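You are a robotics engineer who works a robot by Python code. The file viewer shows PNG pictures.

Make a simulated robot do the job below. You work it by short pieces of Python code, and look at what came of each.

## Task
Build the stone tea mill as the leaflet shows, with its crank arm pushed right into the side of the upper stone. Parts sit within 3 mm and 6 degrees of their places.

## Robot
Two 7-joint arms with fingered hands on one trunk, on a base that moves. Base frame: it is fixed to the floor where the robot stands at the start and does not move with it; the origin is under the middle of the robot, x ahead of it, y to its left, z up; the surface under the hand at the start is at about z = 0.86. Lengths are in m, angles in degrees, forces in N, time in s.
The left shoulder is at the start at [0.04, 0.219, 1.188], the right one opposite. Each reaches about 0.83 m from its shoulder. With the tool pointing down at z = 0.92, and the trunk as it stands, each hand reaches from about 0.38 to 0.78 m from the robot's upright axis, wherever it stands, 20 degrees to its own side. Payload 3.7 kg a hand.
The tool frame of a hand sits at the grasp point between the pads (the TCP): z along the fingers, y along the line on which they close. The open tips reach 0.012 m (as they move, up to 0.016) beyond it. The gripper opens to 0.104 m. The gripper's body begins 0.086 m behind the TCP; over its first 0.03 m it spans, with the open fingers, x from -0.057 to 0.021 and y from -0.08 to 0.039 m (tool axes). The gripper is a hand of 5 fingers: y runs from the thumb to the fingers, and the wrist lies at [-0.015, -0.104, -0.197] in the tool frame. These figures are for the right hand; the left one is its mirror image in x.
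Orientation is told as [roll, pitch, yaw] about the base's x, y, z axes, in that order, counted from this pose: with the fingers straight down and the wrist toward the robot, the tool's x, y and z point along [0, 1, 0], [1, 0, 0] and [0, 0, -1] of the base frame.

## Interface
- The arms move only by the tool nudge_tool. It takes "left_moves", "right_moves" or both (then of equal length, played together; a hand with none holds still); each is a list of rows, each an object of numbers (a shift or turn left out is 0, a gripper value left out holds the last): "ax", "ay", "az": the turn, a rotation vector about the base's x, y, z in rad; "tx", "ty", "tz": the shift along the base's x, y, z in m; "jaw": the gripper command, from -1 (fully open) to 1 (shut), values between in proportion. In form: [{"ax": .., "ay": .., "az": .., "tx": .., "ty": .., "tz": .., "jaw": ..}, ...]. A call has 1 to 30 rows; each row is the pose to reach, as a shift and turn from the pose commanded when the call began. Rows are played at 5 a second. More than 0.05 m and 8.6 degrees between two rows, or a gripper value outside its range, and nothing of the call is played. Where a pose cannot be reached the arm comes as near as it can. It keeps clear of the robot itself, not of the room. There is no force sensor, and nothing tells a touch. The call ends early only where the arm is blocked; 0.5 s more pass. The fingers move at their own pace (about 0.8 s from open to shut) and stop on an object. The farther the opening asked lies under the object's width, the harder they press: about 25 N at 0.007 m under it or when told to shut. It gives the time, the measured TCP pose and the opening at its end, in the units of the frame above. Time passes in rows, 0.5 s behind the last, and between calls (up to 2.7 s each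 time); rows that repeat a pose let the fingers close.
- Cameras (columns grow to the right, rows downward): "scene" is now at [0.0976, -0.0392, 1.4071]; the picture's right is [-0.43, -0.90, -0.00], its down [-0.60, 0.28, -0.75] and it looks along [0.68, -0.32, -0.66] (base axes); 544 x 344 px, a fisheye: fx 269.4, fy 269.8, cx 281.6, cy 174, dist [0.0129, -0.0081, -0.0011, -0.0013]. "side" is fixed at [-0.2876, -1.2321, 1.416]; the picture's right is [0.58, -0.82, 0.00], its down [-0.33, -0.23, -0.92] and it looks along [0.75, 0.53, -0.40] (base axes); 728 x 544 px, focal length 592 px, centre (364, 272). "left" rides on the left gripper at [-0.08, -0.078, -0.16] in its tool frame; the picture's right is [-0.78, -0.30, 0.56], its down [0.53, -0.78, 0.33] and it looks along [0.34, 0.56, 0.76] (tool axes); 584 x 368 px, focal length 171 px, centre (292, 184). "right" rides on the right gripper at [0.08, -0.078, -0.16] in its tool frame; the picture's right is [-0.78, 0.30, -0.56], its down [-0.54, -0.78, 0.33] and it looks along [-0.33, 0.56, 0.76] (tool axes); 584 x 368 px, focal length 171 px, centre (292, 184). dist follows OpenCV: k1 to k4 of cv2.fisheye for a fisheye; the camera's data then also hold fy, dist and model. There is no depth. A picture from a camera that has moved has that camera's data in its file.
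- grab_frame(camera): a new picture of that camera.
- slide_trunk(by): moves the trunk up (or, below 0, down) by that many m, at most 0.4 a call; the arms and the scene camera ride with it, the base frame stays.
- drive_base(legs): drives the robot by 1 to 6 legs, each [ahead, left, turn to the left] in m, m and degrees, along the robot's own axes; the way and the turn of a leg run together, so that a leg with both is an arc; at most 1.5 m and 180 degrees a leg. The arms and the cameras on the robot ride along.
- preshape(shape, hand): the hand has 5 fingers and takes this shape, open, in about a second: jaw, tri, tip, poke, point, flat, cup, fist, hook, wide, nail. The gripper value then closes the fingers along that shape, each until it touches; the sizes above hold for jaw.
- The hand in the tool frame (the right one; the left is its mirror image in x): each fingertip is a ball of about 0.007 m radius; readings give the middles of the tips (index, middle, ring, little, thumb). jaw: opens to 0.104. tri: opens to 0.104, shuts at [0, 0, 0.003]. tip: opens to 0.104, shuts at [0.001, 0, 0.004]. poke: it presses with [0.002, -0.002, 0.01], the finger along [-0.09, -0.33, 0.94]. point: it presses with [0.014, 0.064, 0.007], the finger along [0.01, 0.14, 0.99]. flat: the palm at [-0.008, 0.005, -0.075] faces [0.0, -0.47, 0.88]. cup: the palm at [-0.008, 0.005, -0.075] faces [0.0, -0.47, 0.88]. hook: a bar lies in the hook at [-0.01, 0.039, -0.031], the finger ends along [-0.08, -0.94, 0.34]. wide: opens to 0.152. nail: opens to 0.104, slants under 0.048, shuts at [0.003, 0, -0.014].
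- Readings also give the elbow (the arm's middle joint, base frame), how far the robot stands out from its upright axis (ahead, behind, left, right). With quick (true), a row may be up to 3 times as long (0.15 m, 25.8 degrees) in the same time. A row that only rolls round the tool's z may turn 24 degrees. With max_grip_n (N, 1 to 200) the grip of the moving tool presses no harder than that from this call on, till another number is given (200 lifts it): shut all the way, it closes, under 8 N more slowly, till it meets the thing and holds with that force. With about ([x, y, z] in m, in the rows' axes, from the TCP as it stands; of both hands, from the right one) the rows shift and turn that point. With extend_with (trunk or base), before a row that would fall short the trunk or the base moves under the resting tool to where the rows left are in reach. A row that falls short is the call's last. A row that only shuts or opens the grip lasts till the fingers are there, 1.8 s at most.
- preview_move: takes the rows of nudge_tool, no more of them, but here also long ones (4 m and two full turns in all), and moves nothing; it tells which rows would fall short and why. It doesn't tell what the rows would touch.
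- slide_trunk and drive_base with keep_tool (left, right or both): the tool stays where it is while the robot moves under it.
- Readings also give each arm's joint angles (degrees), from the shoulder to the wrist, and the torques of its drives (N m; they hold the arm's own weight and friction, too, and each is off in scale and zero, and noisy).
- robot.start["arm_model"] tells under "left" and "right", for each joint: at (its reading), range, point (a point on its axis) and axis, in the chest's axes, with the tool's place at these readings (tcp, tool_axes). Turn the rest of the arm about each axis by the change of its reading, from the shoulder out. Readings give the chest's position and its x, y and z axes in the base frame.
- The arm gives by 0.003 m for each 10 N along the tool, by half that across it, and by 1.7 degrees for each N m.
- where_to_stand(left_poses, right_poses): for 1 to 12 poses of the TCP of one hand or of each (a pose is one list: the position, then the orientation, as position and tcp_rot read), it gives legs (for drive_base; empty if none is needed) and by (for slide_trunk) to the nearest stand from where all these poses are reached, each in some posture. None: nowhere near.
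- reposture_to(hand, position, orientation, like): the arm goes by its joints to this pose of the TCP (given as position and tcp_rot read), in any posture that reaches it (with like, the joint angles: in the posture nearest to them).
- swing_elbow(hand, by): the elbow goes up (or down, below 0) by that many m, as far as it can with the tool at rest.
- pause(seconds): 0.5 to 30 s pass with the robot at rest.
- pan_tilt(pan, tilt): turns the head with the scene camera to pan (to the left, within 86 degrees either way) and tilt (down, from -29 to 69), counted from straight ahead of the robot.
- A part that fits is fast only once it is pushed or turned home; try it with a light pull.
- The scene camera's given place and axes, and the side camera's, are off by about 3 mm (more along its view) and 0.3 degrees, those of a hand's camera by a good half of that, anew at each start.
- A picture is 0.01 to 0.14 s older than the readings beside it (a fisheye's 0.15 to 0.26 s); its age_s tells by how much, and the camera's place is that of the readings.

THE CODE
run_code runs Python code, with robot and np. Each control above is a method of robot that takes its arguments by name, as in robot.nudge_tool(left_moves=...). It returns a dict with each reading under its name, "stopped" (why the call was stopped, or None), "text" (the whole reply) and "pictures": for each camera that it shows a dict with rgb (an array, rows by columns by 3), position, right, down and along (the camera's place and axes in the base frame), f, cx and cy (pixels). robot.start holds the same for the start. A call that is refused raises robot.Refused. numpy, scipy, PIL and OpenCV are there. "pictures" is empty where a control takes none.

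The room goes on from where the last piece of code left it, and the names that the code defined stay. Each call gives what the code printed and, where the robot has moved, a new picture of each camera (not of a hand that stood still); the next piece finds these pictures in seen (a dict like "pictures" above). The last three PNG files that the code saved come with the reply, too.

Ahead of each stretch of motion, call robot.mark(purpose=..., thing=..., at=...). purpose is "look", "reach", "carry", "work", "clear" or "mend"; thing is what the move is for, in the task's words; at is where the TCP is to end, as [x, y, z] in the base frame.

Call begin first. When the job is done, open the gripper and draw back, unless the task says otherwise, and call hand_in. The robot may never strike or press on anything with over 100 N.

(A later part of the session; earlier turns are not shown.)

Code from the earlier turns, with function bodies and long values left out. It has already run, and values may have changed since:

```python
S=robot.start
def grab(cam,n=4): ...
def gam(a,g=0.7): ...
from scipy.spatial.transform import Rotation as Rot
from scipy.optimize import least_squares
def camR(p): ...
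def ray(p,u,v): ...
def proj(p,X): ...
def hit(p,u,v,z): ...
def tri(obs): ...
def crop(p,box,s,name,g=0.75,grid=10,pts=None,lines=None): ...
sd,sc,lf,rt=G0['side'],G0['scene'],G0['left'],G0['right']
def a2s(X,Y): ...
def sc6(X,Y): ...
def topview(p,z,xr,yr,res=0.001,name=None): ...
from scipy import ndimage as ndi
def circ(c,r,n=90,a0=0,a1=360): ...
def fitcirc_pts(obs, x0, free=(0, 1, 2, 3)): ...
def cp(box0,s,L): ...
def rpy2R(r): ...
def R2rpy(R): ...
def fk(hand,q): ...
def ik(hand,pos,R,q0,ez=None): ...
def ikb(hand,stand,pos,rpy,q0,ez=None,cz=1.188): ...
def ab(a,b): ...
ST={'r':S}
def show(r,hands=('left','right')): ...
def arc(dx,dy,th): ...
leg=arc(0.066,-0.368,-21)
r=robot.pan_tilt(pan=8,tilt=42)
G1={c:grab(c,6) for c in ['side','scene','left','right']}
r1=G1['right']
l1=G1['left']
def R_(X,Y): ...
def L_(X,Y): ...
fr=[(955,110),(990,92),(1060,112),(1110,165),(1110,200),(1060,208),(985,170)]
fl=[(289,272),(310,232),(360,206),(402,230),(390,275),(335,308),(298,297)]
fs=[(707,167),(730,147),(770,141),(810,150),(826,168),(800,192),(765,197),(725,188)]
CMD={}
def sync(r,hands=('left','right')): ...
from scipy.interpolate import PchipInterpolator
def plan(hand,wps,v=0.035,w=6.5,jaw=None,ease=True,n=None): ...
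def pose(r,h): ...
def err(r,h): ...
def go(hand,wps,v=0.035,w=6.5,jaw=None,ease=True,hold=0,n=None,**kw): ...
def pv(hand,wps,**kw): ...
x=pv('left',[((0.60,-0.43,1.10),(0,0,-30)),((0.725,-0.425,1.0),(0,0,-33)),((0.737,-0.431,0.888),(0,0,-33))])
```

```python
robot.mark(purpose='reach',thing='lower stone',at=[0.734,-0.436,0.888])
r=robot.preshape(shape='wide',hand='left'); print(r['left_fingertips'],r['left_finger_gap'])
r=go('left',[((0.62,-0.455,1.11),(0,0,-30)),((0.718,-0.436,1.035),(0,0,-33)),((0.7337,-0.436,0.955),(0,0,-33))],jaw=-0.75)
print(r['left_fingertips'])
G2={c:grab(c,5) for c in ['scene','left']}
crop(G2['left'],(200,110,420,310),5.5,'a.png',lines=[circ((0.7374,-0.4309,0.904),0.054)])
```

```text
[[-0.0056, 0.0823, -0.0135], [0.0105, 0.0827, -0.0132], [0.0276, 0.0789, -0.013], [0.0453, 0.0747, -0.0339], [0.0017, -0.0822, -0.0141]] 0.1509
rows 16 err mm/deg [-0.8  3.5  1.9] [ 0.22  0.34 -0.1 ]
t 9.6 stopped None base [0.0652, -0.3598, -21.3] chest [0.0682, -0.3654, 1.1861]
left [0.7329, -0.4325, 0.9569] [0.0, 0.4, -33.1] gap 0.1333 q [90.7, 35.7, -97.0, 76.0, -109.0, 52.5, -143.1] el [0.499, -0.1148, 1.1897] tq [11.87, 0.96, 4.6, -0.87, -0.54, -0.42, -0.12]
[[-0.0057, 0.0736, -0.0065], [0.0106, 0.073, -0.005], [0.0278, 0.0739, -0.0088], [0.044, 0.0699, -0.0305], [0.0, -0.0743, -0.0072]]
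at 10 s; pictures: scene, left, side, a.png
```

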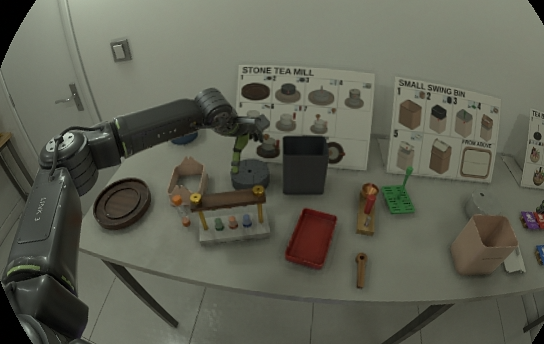

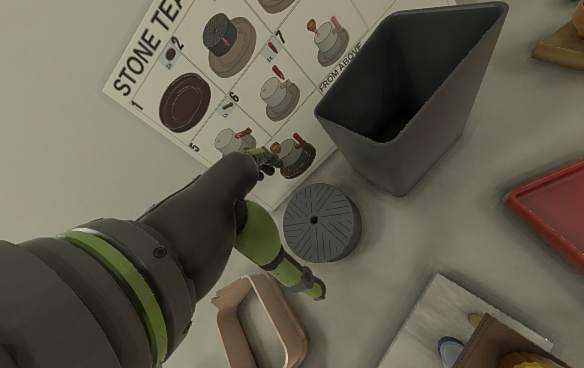

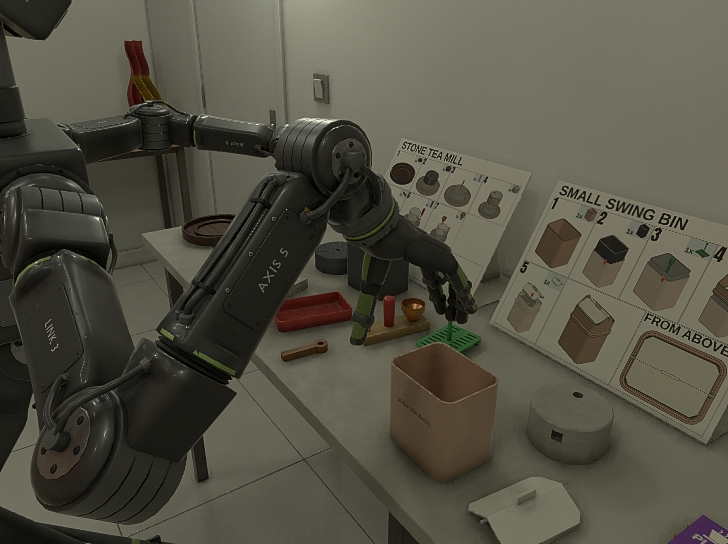

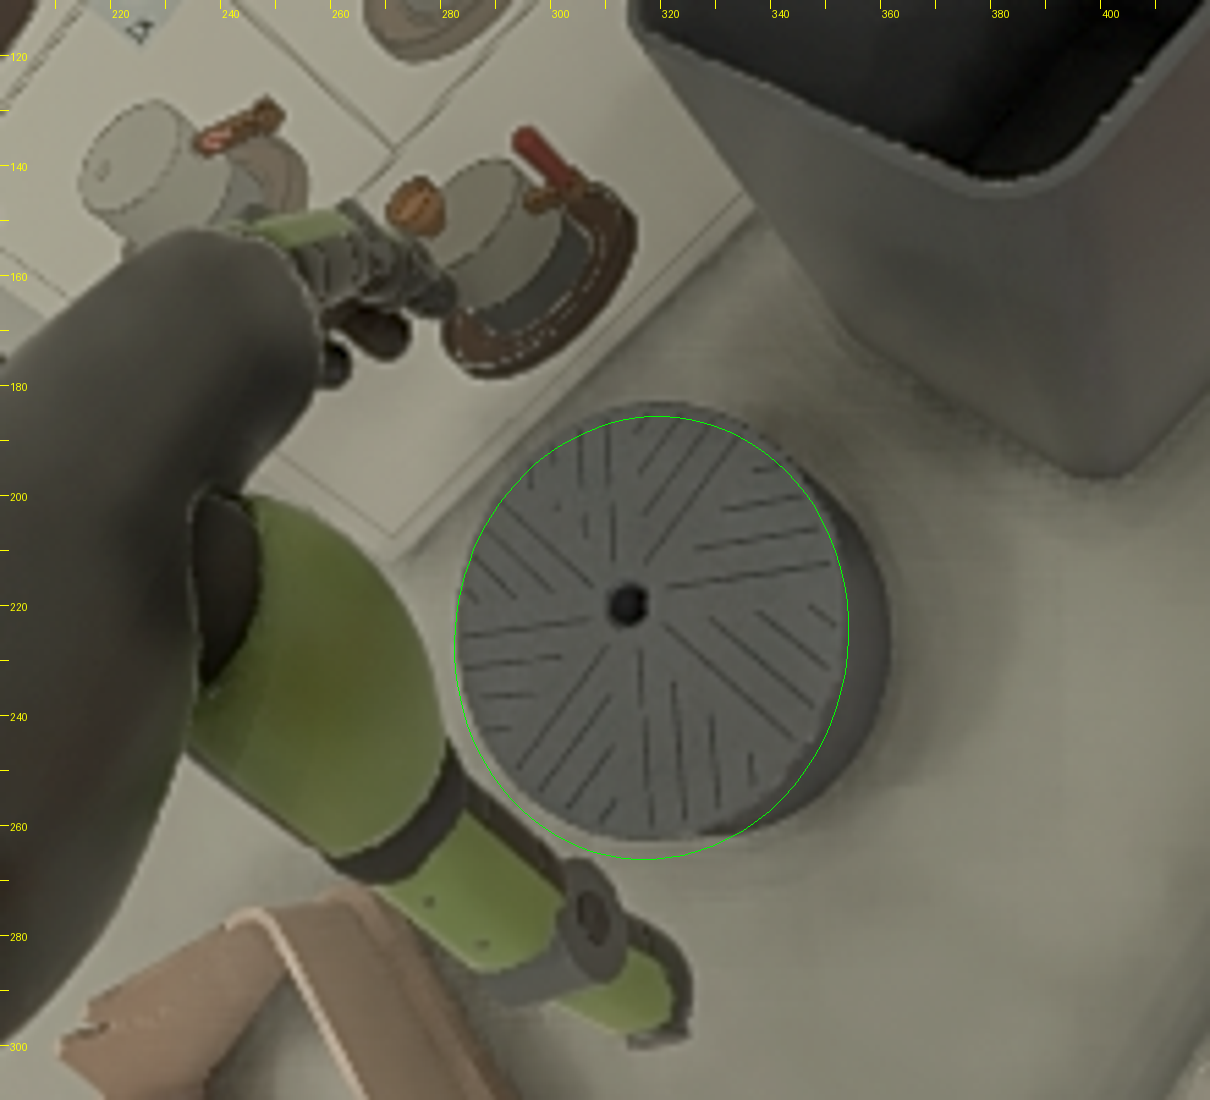

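```python
def samp(img,U):
    U=np.asarray(U); return np.stack([ndi.map_coordinates(img[...,c],[U[...,1]-0.5,U[...,0]-0.5],order=3,mode='nearest',prefilter=False) for c in range(img.shape[2])],-1)
def prep(p):
    if '_f' not in p:
        a=p['rgb'].astype(float); p['_f']=np.stack([ndi.spline_filter(ndi.gaussian_filter(a[...,c],0.4),3) for c in range(3)],-1)
    return p['_f']
def edges(p,X,rng=2.5,pol=0,thr=3,col=None):
    """X: ordered 3D curve points. finds sub-pixel edges along image normals. pol>0: brighter on the normal's side"""
    U=proj(p,X); T=np.gradient(U,axis=0); T/=np.linalg.norm(T,axis=1)[:,None]+1e-12; Nn=np.c_[T[:,1],-T[:,0]]
    t=np.arange(-rng-0.5,rng+0.51,0.125)
    V=np.mean([samp(prep(p),U[:,None]+t[None,:,None]*Nn[:,None]+k*T[:,None]) for k in (-0.7,0,0.7)],0)
    D=(V[:,8:]-V[:,:-8]); tt=t[4:-4]
    if col is not None: g=D@np.array(col,float); g=np.abs(g) if pol==0 else pol*g
    elif pol==0: g=np.linalg.norm(D,axis=2)/np.sqrt(3)
    else: g=pol*D.mean(2)
    i=g.argmax(1); m=g.max(1); ok=(i>0)&(i<len(tt)-1)&(m>thr)
    H,W=p['rgb'].shape[:2]; ok&=(U[:,0]>2)&(U[:,0]<W-2)&(U[:,1]>2)&(U[:,1]<H-2)
    i=np.clip(i,1,len(tt)-2); k=np.arange(len(i)); a,b,c=g[k,i-1],g[k,i],g[k,i+1]
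    off=tt[i]+0.125*np.clip(0.5*(a-c)/(a-2*b+c-1e-9),-1,1)
    return U+off[:,None]*Nn,Nn,ok
def fit(model,x0,free=None,rngs=(3,1.5,1.0),prior=None,verbose=True):
    """model(x)-> list of (p, X, opts)"""
    x=np.array(x0,float); free=list(range(len(x))) if free is None else list(free)
    for rg in rngs:
        E=[edges(p,X,rg,**o) for p,X,o in model(x)]
        def res(q,pr=True):
            y=x.copy(); y[free]=q
            out=[(((proj(p,X)-e)*n).sum(1))[ok] for (p,X,o),(e,n,ok) in zip(model(y),E)]
            if prior is not None and pr: out.append(prior(y))
            return np.concatenate(out)
        r=least_squares(res,x[free],loss='soft_l1',f_scale=0.25,x_scale='jac'); x[free]=r.x
    f=res(r.x,False); 
    try: sdv=np.sqrt(np.diag(np.linalg.inv(r.jac.T@r.jac)))*0.25
    except: sdv=None
    if verbose: print('fit',x,'n',len(f),'mad px %.2f'%np.median(np.abs(f)),'sd',None if sdv is None else sdv)
    return x
def over(model,x,p,s=6,name='a.png',m=12,g=0.7,box=None):
    L=[X for q,X,o in model(x) if q is p or q['rgb'] is p['rgb']]; pp=[q for q,X,o in model(x) if q['rgb'] is p['rgb']][0]
    U=np.concatenate([proj(pp,X) for X in L])
    box=box or (U[:,0].min()-m,U[:,1].min()-m,U[:,0].max()+m,U[:,1].max()+m)
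    s=min(s,1200/(box[2]-box[0]),1200/(box[3]-box[1]))
    return crop(pp,box,s,name,g=g,lines=L)
l2=G2['left']; print(l2['position'], ST['r']['left_position'], pose(ST['r'],'left')[0]+pose(ST['r'],'left')[1]@[-0.08,-0.078,-0.16])
print(hit(l2,200+628/5.5,110+605/5.5,0.904))
def m(x): return [(l2,circ(x[:3],x[3],120),{}),(l2,circ(x[:3],x[4],24),{}),(l2,circ([x[0],x[1],x[5]],x[3],40,150,255),{})]
x=fit(m,[0.7405,-0.4335,0.904,0.054,0.005,0.864],free=[0,1,3,4,5])
over(m,x,l2,10)
crop(l2,(90,0,370,200),4.5,'b.png')
```

```text
[ 0.6246 -0.4577  1.119 ] [0.7329, -0.4325, 0.9569] [ 0.6248 -0.4575  1.1174]
[ 0.7394 -0.4342  0.904 ]
fit [ 0.7396 -0.4343  0.904   0.054   0.0055  0.8639] n 182 mad px 0.14 sd [0.0001 0.0001 0.     0.0001 0.0005]
at 10 s; pictures: a.png, b.png
```

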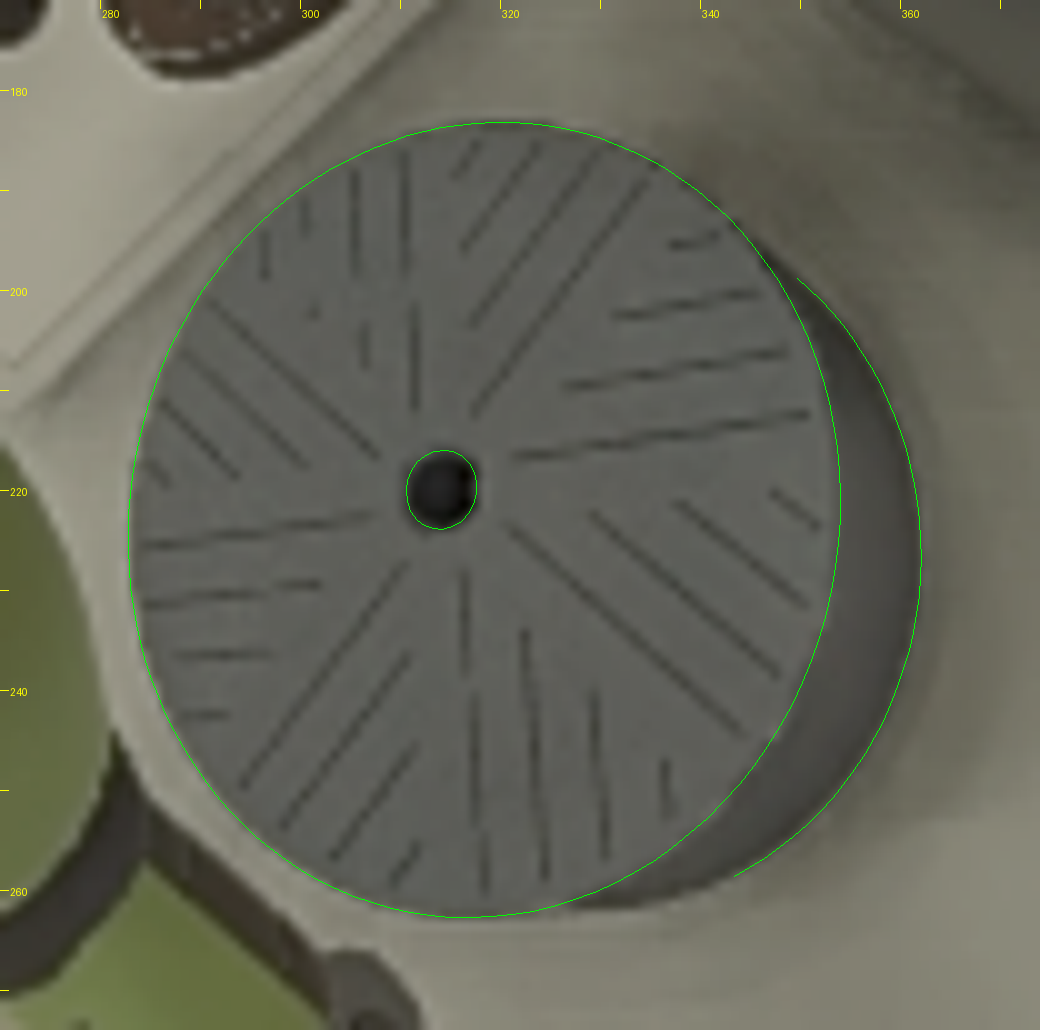

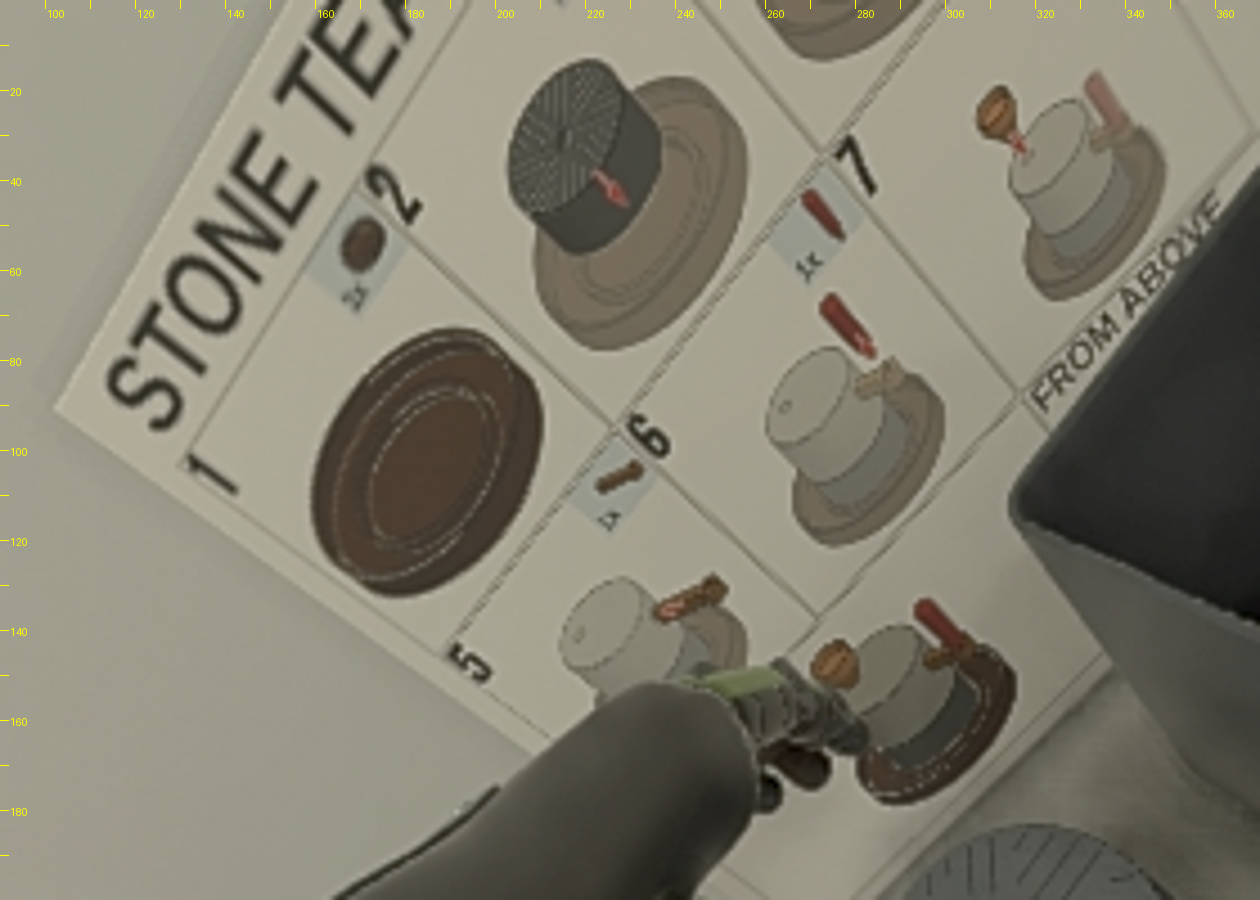

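```python
def now(h):
    r=robot.grab_frame(camera='side'); return r
r=robot.grab_frame(camera='left'); print(r.keys())
def off(h,r=None):
    r=r or ST['r']; return np.array(r[h+'_position'])-CMD[h][0]
o=off('left')
tgt=np.array([0.7363,-0.4393,0.886])-o
r=go('left',[(tgt+[0,0,0.03],(0,0,-33)),(tgt,(0,0,-33))],v=0.025)
G3={c:grab(c,3) for c in ['left']}
l3=G3['left']
def m(x): return [(l3,circ(x[:3],x[3],80,150,330),{}),(l3,circ(x[:3],x[4],24),{})]
x=fit(m,[0.7396,-0.4343,0.904,0.054,0.0055],free=[0,1,2,4])
over(m,x,l3,8,m=30); print(l3['position'])
```

```text
dict_keys(['stopped', 'text', 'taken', 'pictures'])
rows 5 err mm/deg [-1.3  1.9  1.5] [ 0.22  0.34 -0.1 ]
t 11.1 stopped None base [0.0652, -0.3598, -21.3] chest [0.0683, -0.3655, 1.1861]
left [0.7358, -0.4409, 0.8856] [0.0, 0.4, -33.1] gap 0.1333 q [83.6, 32.5, -98.7, 70.8, -113.7, 45.5, -141.3] el [0.4977, -0.1333, 1.154] tq [11.6, 1.62, 4.39, 0.03, -0.67, -0.43, -0.01]
fit [ 0.739  -0.4357  0.9011  0.054   0.0052] n 86 mad px 0.14 sd [0.0001 0.0001 0.0002 0.0001]
[ 0.6283 -0.4669  1.0462]
at 11 s; pictures: scene, left, side, a.png
```

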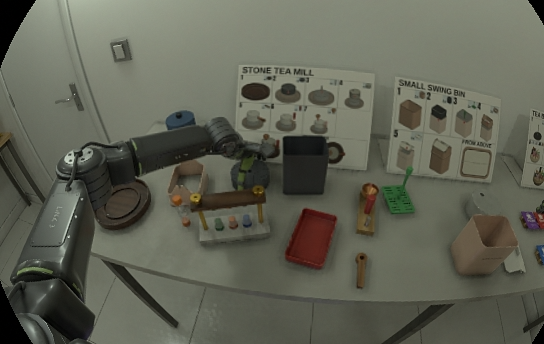

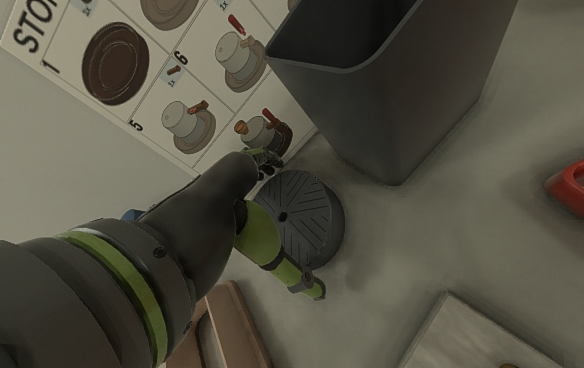

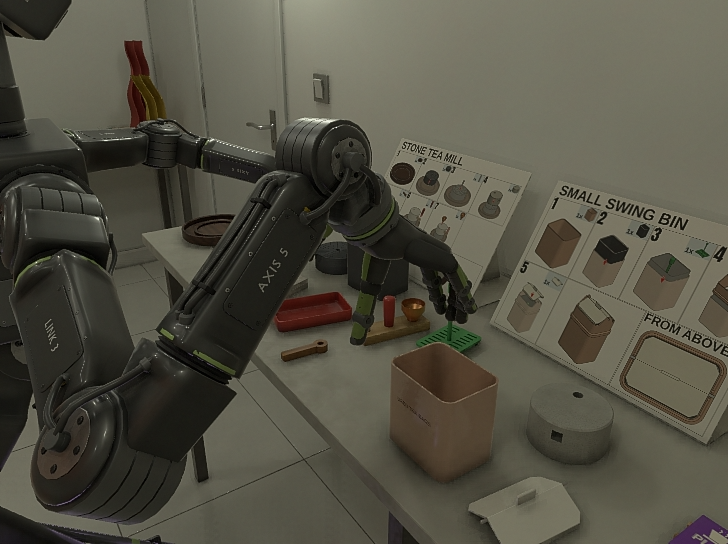

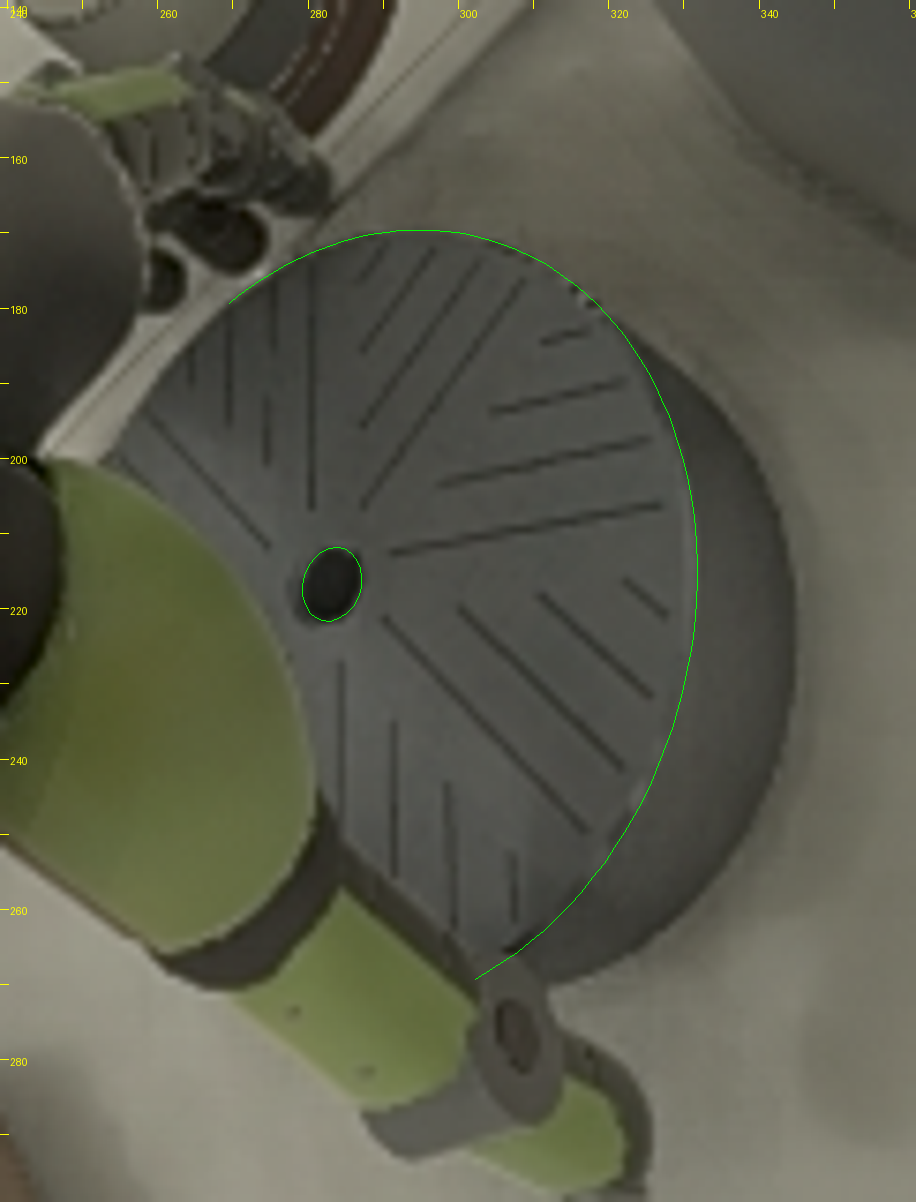

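```python
def grip(h,j,n=1,**kw):
    r=robot.nudge_tool(**{h+'_moves':[{'jaw':float(j)}]*n},**kw); ST['r']=r
    print('err',*err(r,h)); show(r,(h,)); print(r[h+'_fingertips']); return r
r=grip('left',1.0)
l4=grab('left',3)
def m(x): return [(l4,circ(x[:3],x[3],80,155,315),{}),(l4,circ(x[:3],x[4],24),{}),(l4,circ([x[0],x[1],x[2]-0.04],x[3],40,165,245),{})]
x=fit(m,[0.739,-0.4357,0.9011,0.054,0.0055],free=[0,1,2,4])
over(m,x,l4,8,m=30); print(l4['position'])
```

```text
err [-2.1  2.1  2.5] [ 0.22  0.34 -0.1 ]
t 12.6 stopped None base [0.0652, -0.3598, -21.3] chest [0.0668, -0.3643, 1.1868]
left [0.735, -0.4407, 0.8866] [0.0, 0.4, -33.1] gap 0.1078 q [83.6, 32.5, -98.7, 70.9, -113.8, 45.6, -141.1] el [0.4991, -0.1307, 1.1518] tq [12.03, 1.49, 3.98, -0.64, -0.87, -0.49, -0.14]
[[-0.0054, 0.0619, 0.0011], [0.0105, 0.0585, 0.0044], [0.0272, 0.0562, -0.0003], [0.0431, 0.0535, -0.0168], [0.0007, -0.0624, 0.0008]]
fit [ 0.7377 -0.4354  0.9018  0.054   0.0052] n 122 mad px 0.20 sd [0.0001 0.0001 0.0002 0.0001]
[ 0.6259 -0.4669  1.0479]
at 13 s; pictures: scene, left, side, a.png
```

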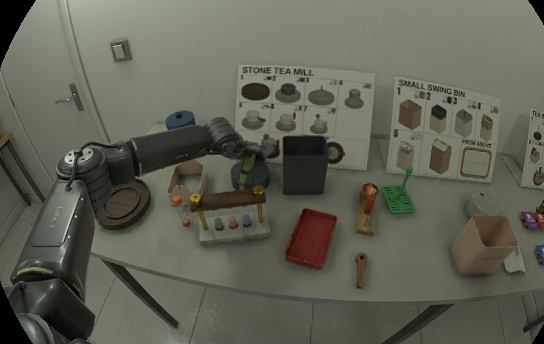

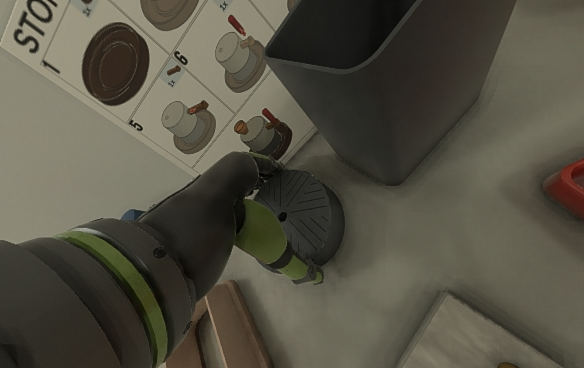

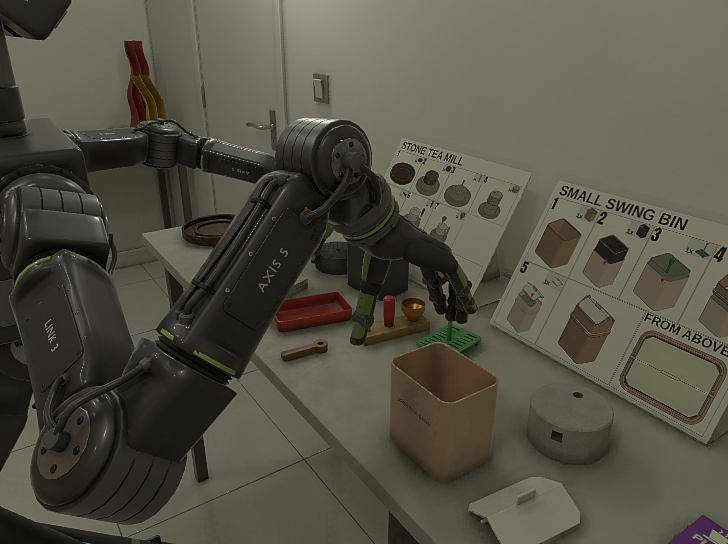

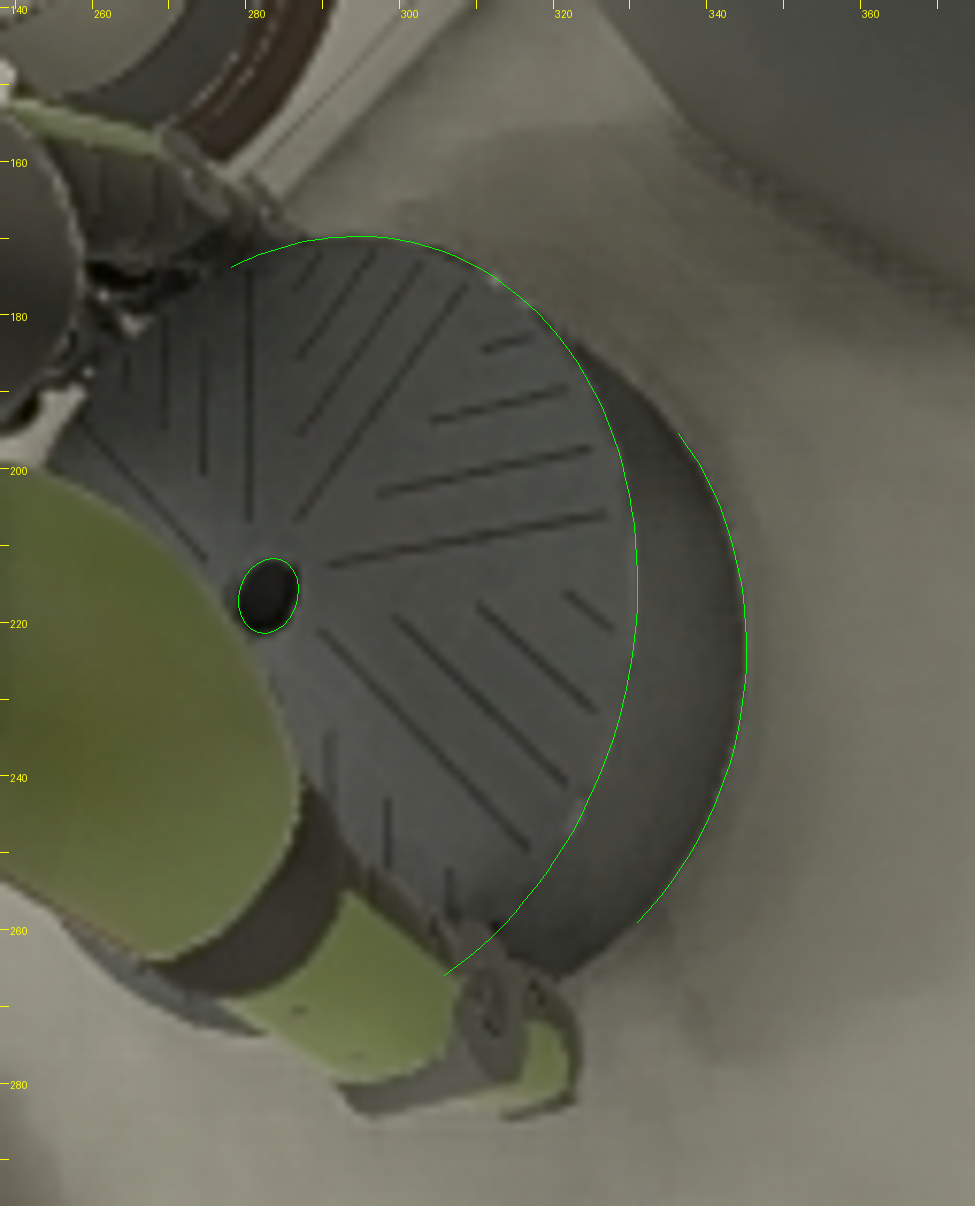

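```python
print('gable',tri([(sd,299.2,215),(sc,252,133.3),(lf,343.6,81.5),(rt,247.8,52.2)]))
print('timer top',tri([(sc,140+775/6,90+428/6),(lf,270+535/5.5,30+448/5.5),(rt,80+570/4.5,298/4.5)]))
robot.mark(purpose='carry',thing='lower stone',at=[0.717,-0.048,0.90])
p0=CMD['left'][0]
wps=[(p0+[0,0,0.045],None),(p0+[-0.003,0.05,0.108],(0,0,-29)),((0.725,-0.22,0.998),(0,0,-14)),((0.718,-0.085,0.985),(0,0,1)),((0.717,-0.049,0.945),(0,0,5))]
x=pv('left',wps,v=0.03)
```

```text
gable (array([ 0.7951, -0.2621,  0.9426]), array([ 0.4 , -0.15, -0.19,  0.37,  0.43, -0.52, -0.73, -0.16]))
timer top (array([ 0.6153, -0.2445,  0.9625]), array([-0.6 ,  0.66,  0.49, -0.72, -0.08, -0.14]))
19 every row is in reach
left fingertips at the last pose, as now bent (base frame): [[0.778, -0.048, 0.945], [0.774, -0.032, 0.942], [0.769, -0.016, 0.946], [0.766, 0.0, 0.963], [0.654, -0.053, 0.946]]
at 13 s; pictures: scene, side
```

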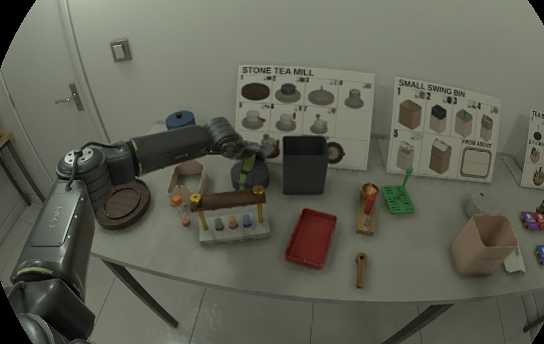

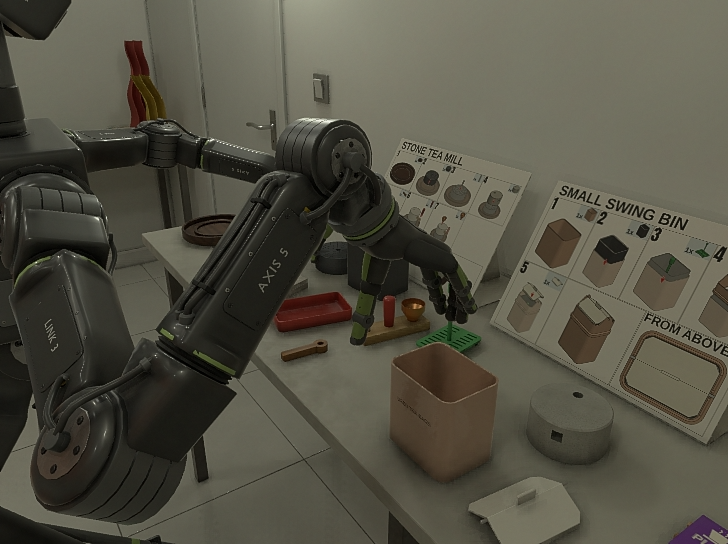

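```python
r=go('left',[(p0+[0,0,0.06],None)],v=0.02)
print(r['left_fingertips'])
l5=grab('left',3)
def cylframe(x):
    # x: top centre(3), tilt rotvec x,y
    return np.array(x[:3]),Rot.from_rotvec([x[3],x[4],0]).as_matrix()
def ring(x,dz,r,n,a0=0,a1=360):
    c,Rm=cylframe(x); return circ([0,0,dz],r,n,a0,a1)@Rm.T+c
def m(x): return [(l5,ring(x,0,0.054,80,155,315),{}),(l5,ring(x,0,0.0052,24),{}),(l5,ring(x,-0.04,0.054,40,165,250),{})]
c0=hit(l5,283,216,l5['position'][2]-0.1461)
x=fit(m,[*c0,0,0]); print(np.degrees(x[3:]))
over(m,x,l5,8,m=30); print(l5['position'])
```

```text
rows 5 err mm/deg [-1.4  2.1  1.2] [ 0.16  0.25 -0.1 ]
t 14.2 stopped None base [0.0652, -0.3598, -21.3] chest [0.0711, -0.3662, 1.1863]
left [0.7357, -0.4407, 0.9453] [0.0, 0.3, -33.1] gap 0.0997 q [89.2, 34.5, -96.8, 74.6, -110.3, 51.4, -142.7] el [0.4971, -0.1212, 1.1813] tq [16.35, 0.6, 8.21, -0.8, -1.25, -1.23, 0.01]
[[-0.0063, 0.0613, 0.0008], [0.0112, 0.0598, 0.0041], [0.0279, 0.0558, 0.0004], [0.0431, 0.0535, -0.0168], [-0.0001, -0.0604, 0.0016]]
fit [ 0.7408 -0.4349  0.9564 -0.0269 -0.0214] n 124 mad px 0.11 sd [0.0001 0.0001 0.0002 0.0033 0.0021]
[-1.5431 -1.2254]
[ 0.6263 -0.4647  1.1055]
at 14 s; pictures: scene, left, side, a.png
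```

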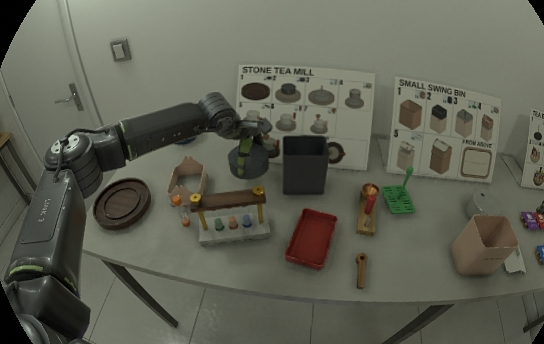

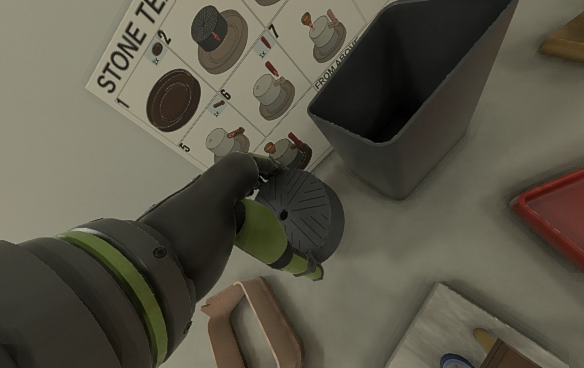

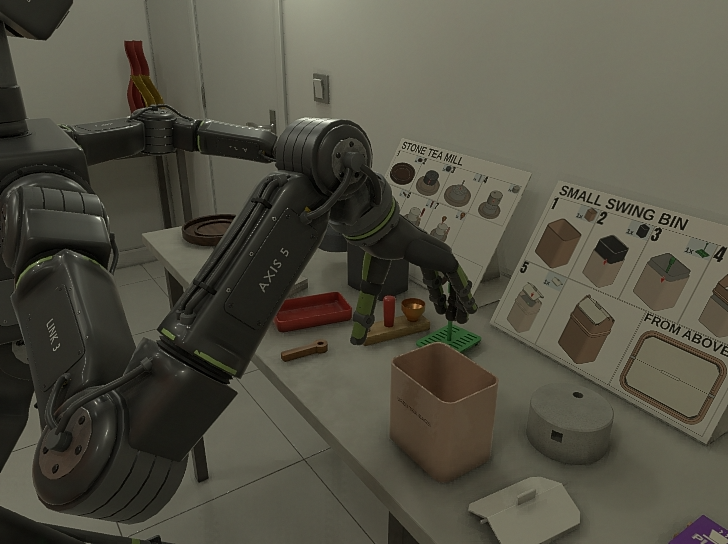

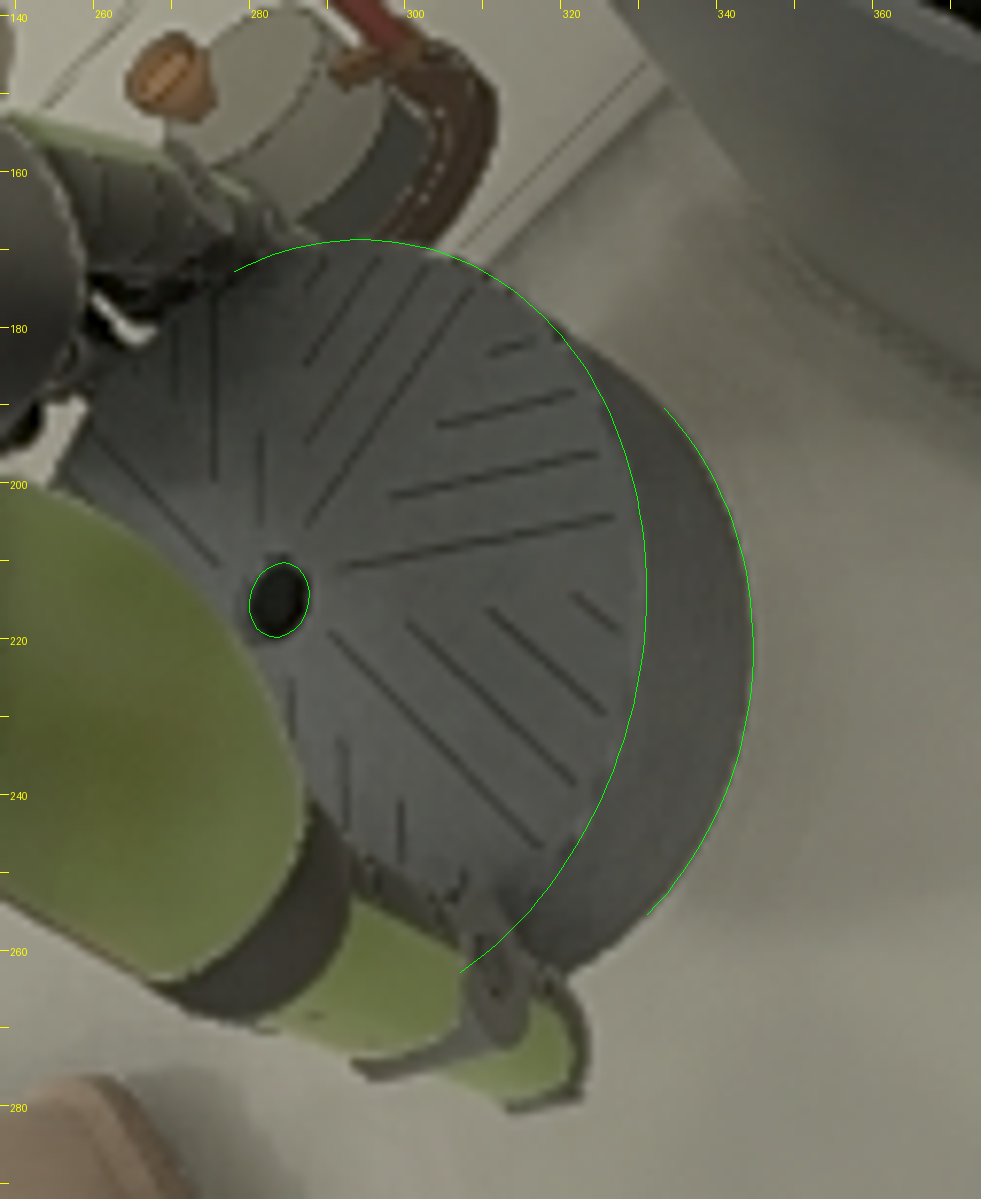

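```python
wps=[(p0+[-0.003,0.05,0.112],(0,0,-29)),((0.725,-0.22,1.0),(0,0,-14)),((0.718,-0.085,0.985),(0,0,1)),((0.717,-0.051,0.94),(0,0,5))]
r=go('left',wps,v=0.028)
print(r['left_fingertips'])
l6=grab('left',5)
def m(x): return [(l6,ring(x,0,0.054,80,193,353),{}),(l6,ring(x,0,0.0052,24),{}),(l6,ring(x,-0.04,0.054,40,203,288),{})]
c0=hit(l6,284,215,l6['position'][2]-0.149)
xs=fit(m,[*c0,0,-0.03]); print(np.degrees(xs[3:]))
over(m,xs,l6,7,m=40); print(l6['position'])
```

```text
rows 18 err mm/deg [ 0.3 10.3  6.3] [ 0.04 -0.4   0.5 ]
t 18.3 stopped None base [0.0653, -0.3596, -21.3] chest [0.0671, -0.3639, 1.1925]
left [0.7173, -0.0407, 0.9463] [0.0, -0.4, 5.5] gap 0.018 q [86.8, 83.1, -95.3, 92.9, -117.9, 53.3, -132.3] el [0.3524, 0.0987, 1.1888] tq [2.75, -4.15, 1.66, 3.3, 2.41, -0.38, 0.08]
[[-0.0052, 0.0209, 0.0037], [0.0116, 0.0068, 0.0036], [0.028, 0.0247, 0.0005], [0.0429, 0.012, -0.0117], [0.0045, -0.0174, 0.0021]]
fit [ 0.7217 -0.0343  0.9528 -0.0082 -0.0318] n 36 mad px 0.25 sd [0.0002 0.0002 0.0005 0.0097 0.0066]
[-0.4699 -1.8226]
[ 0.6471 -0.1291  1.1062]
at 18 s; pictures: scene, left, side, a.png
```

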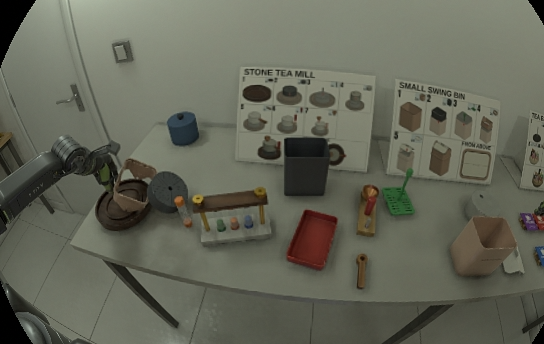

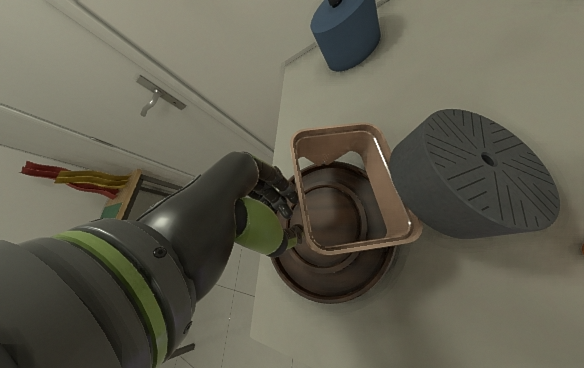

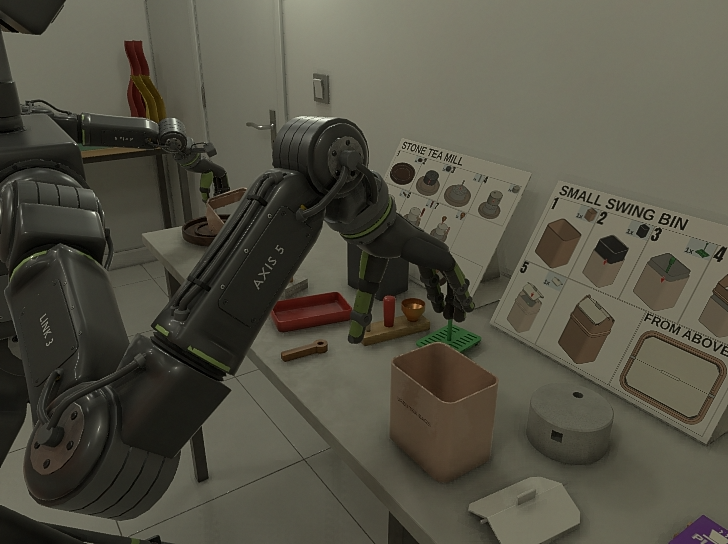

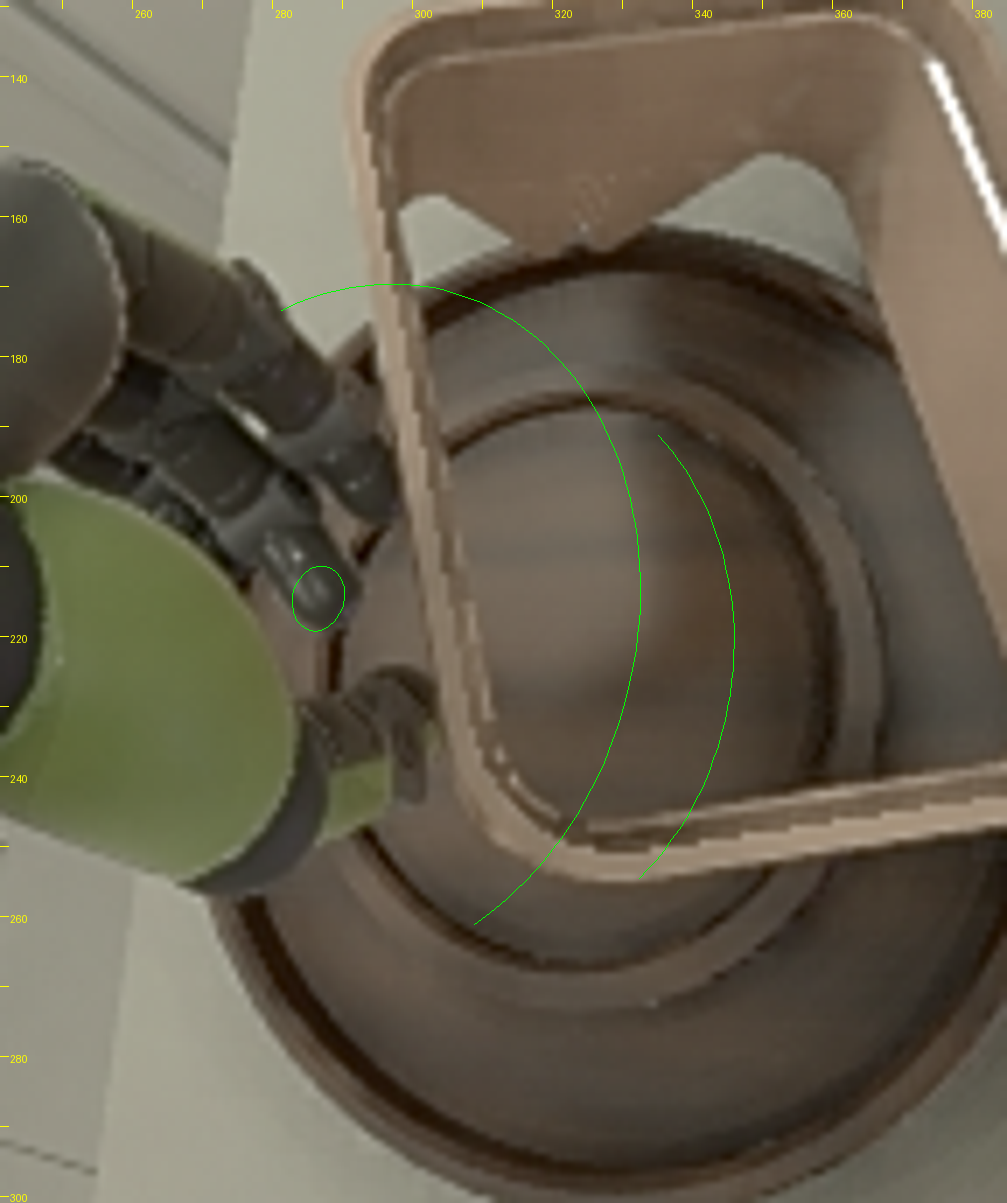

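```python
G7={c:grab(c,5) for c in ['scene','left','side']}
crop(G7['scene'],(70,130,280,255),6,'a.png',g=0.65)
crop(G7['left'],(230,60,584,330),3.5,'b.png',g=0.65)
crop(G7['side'],(150,150,290,270),8,'c.png',g=0.65)
r=robot.grab_frame(camera='left'); print(r['text'])
```

```text
taken
at 18 s; pictures: a.png, b.png, c.png
```

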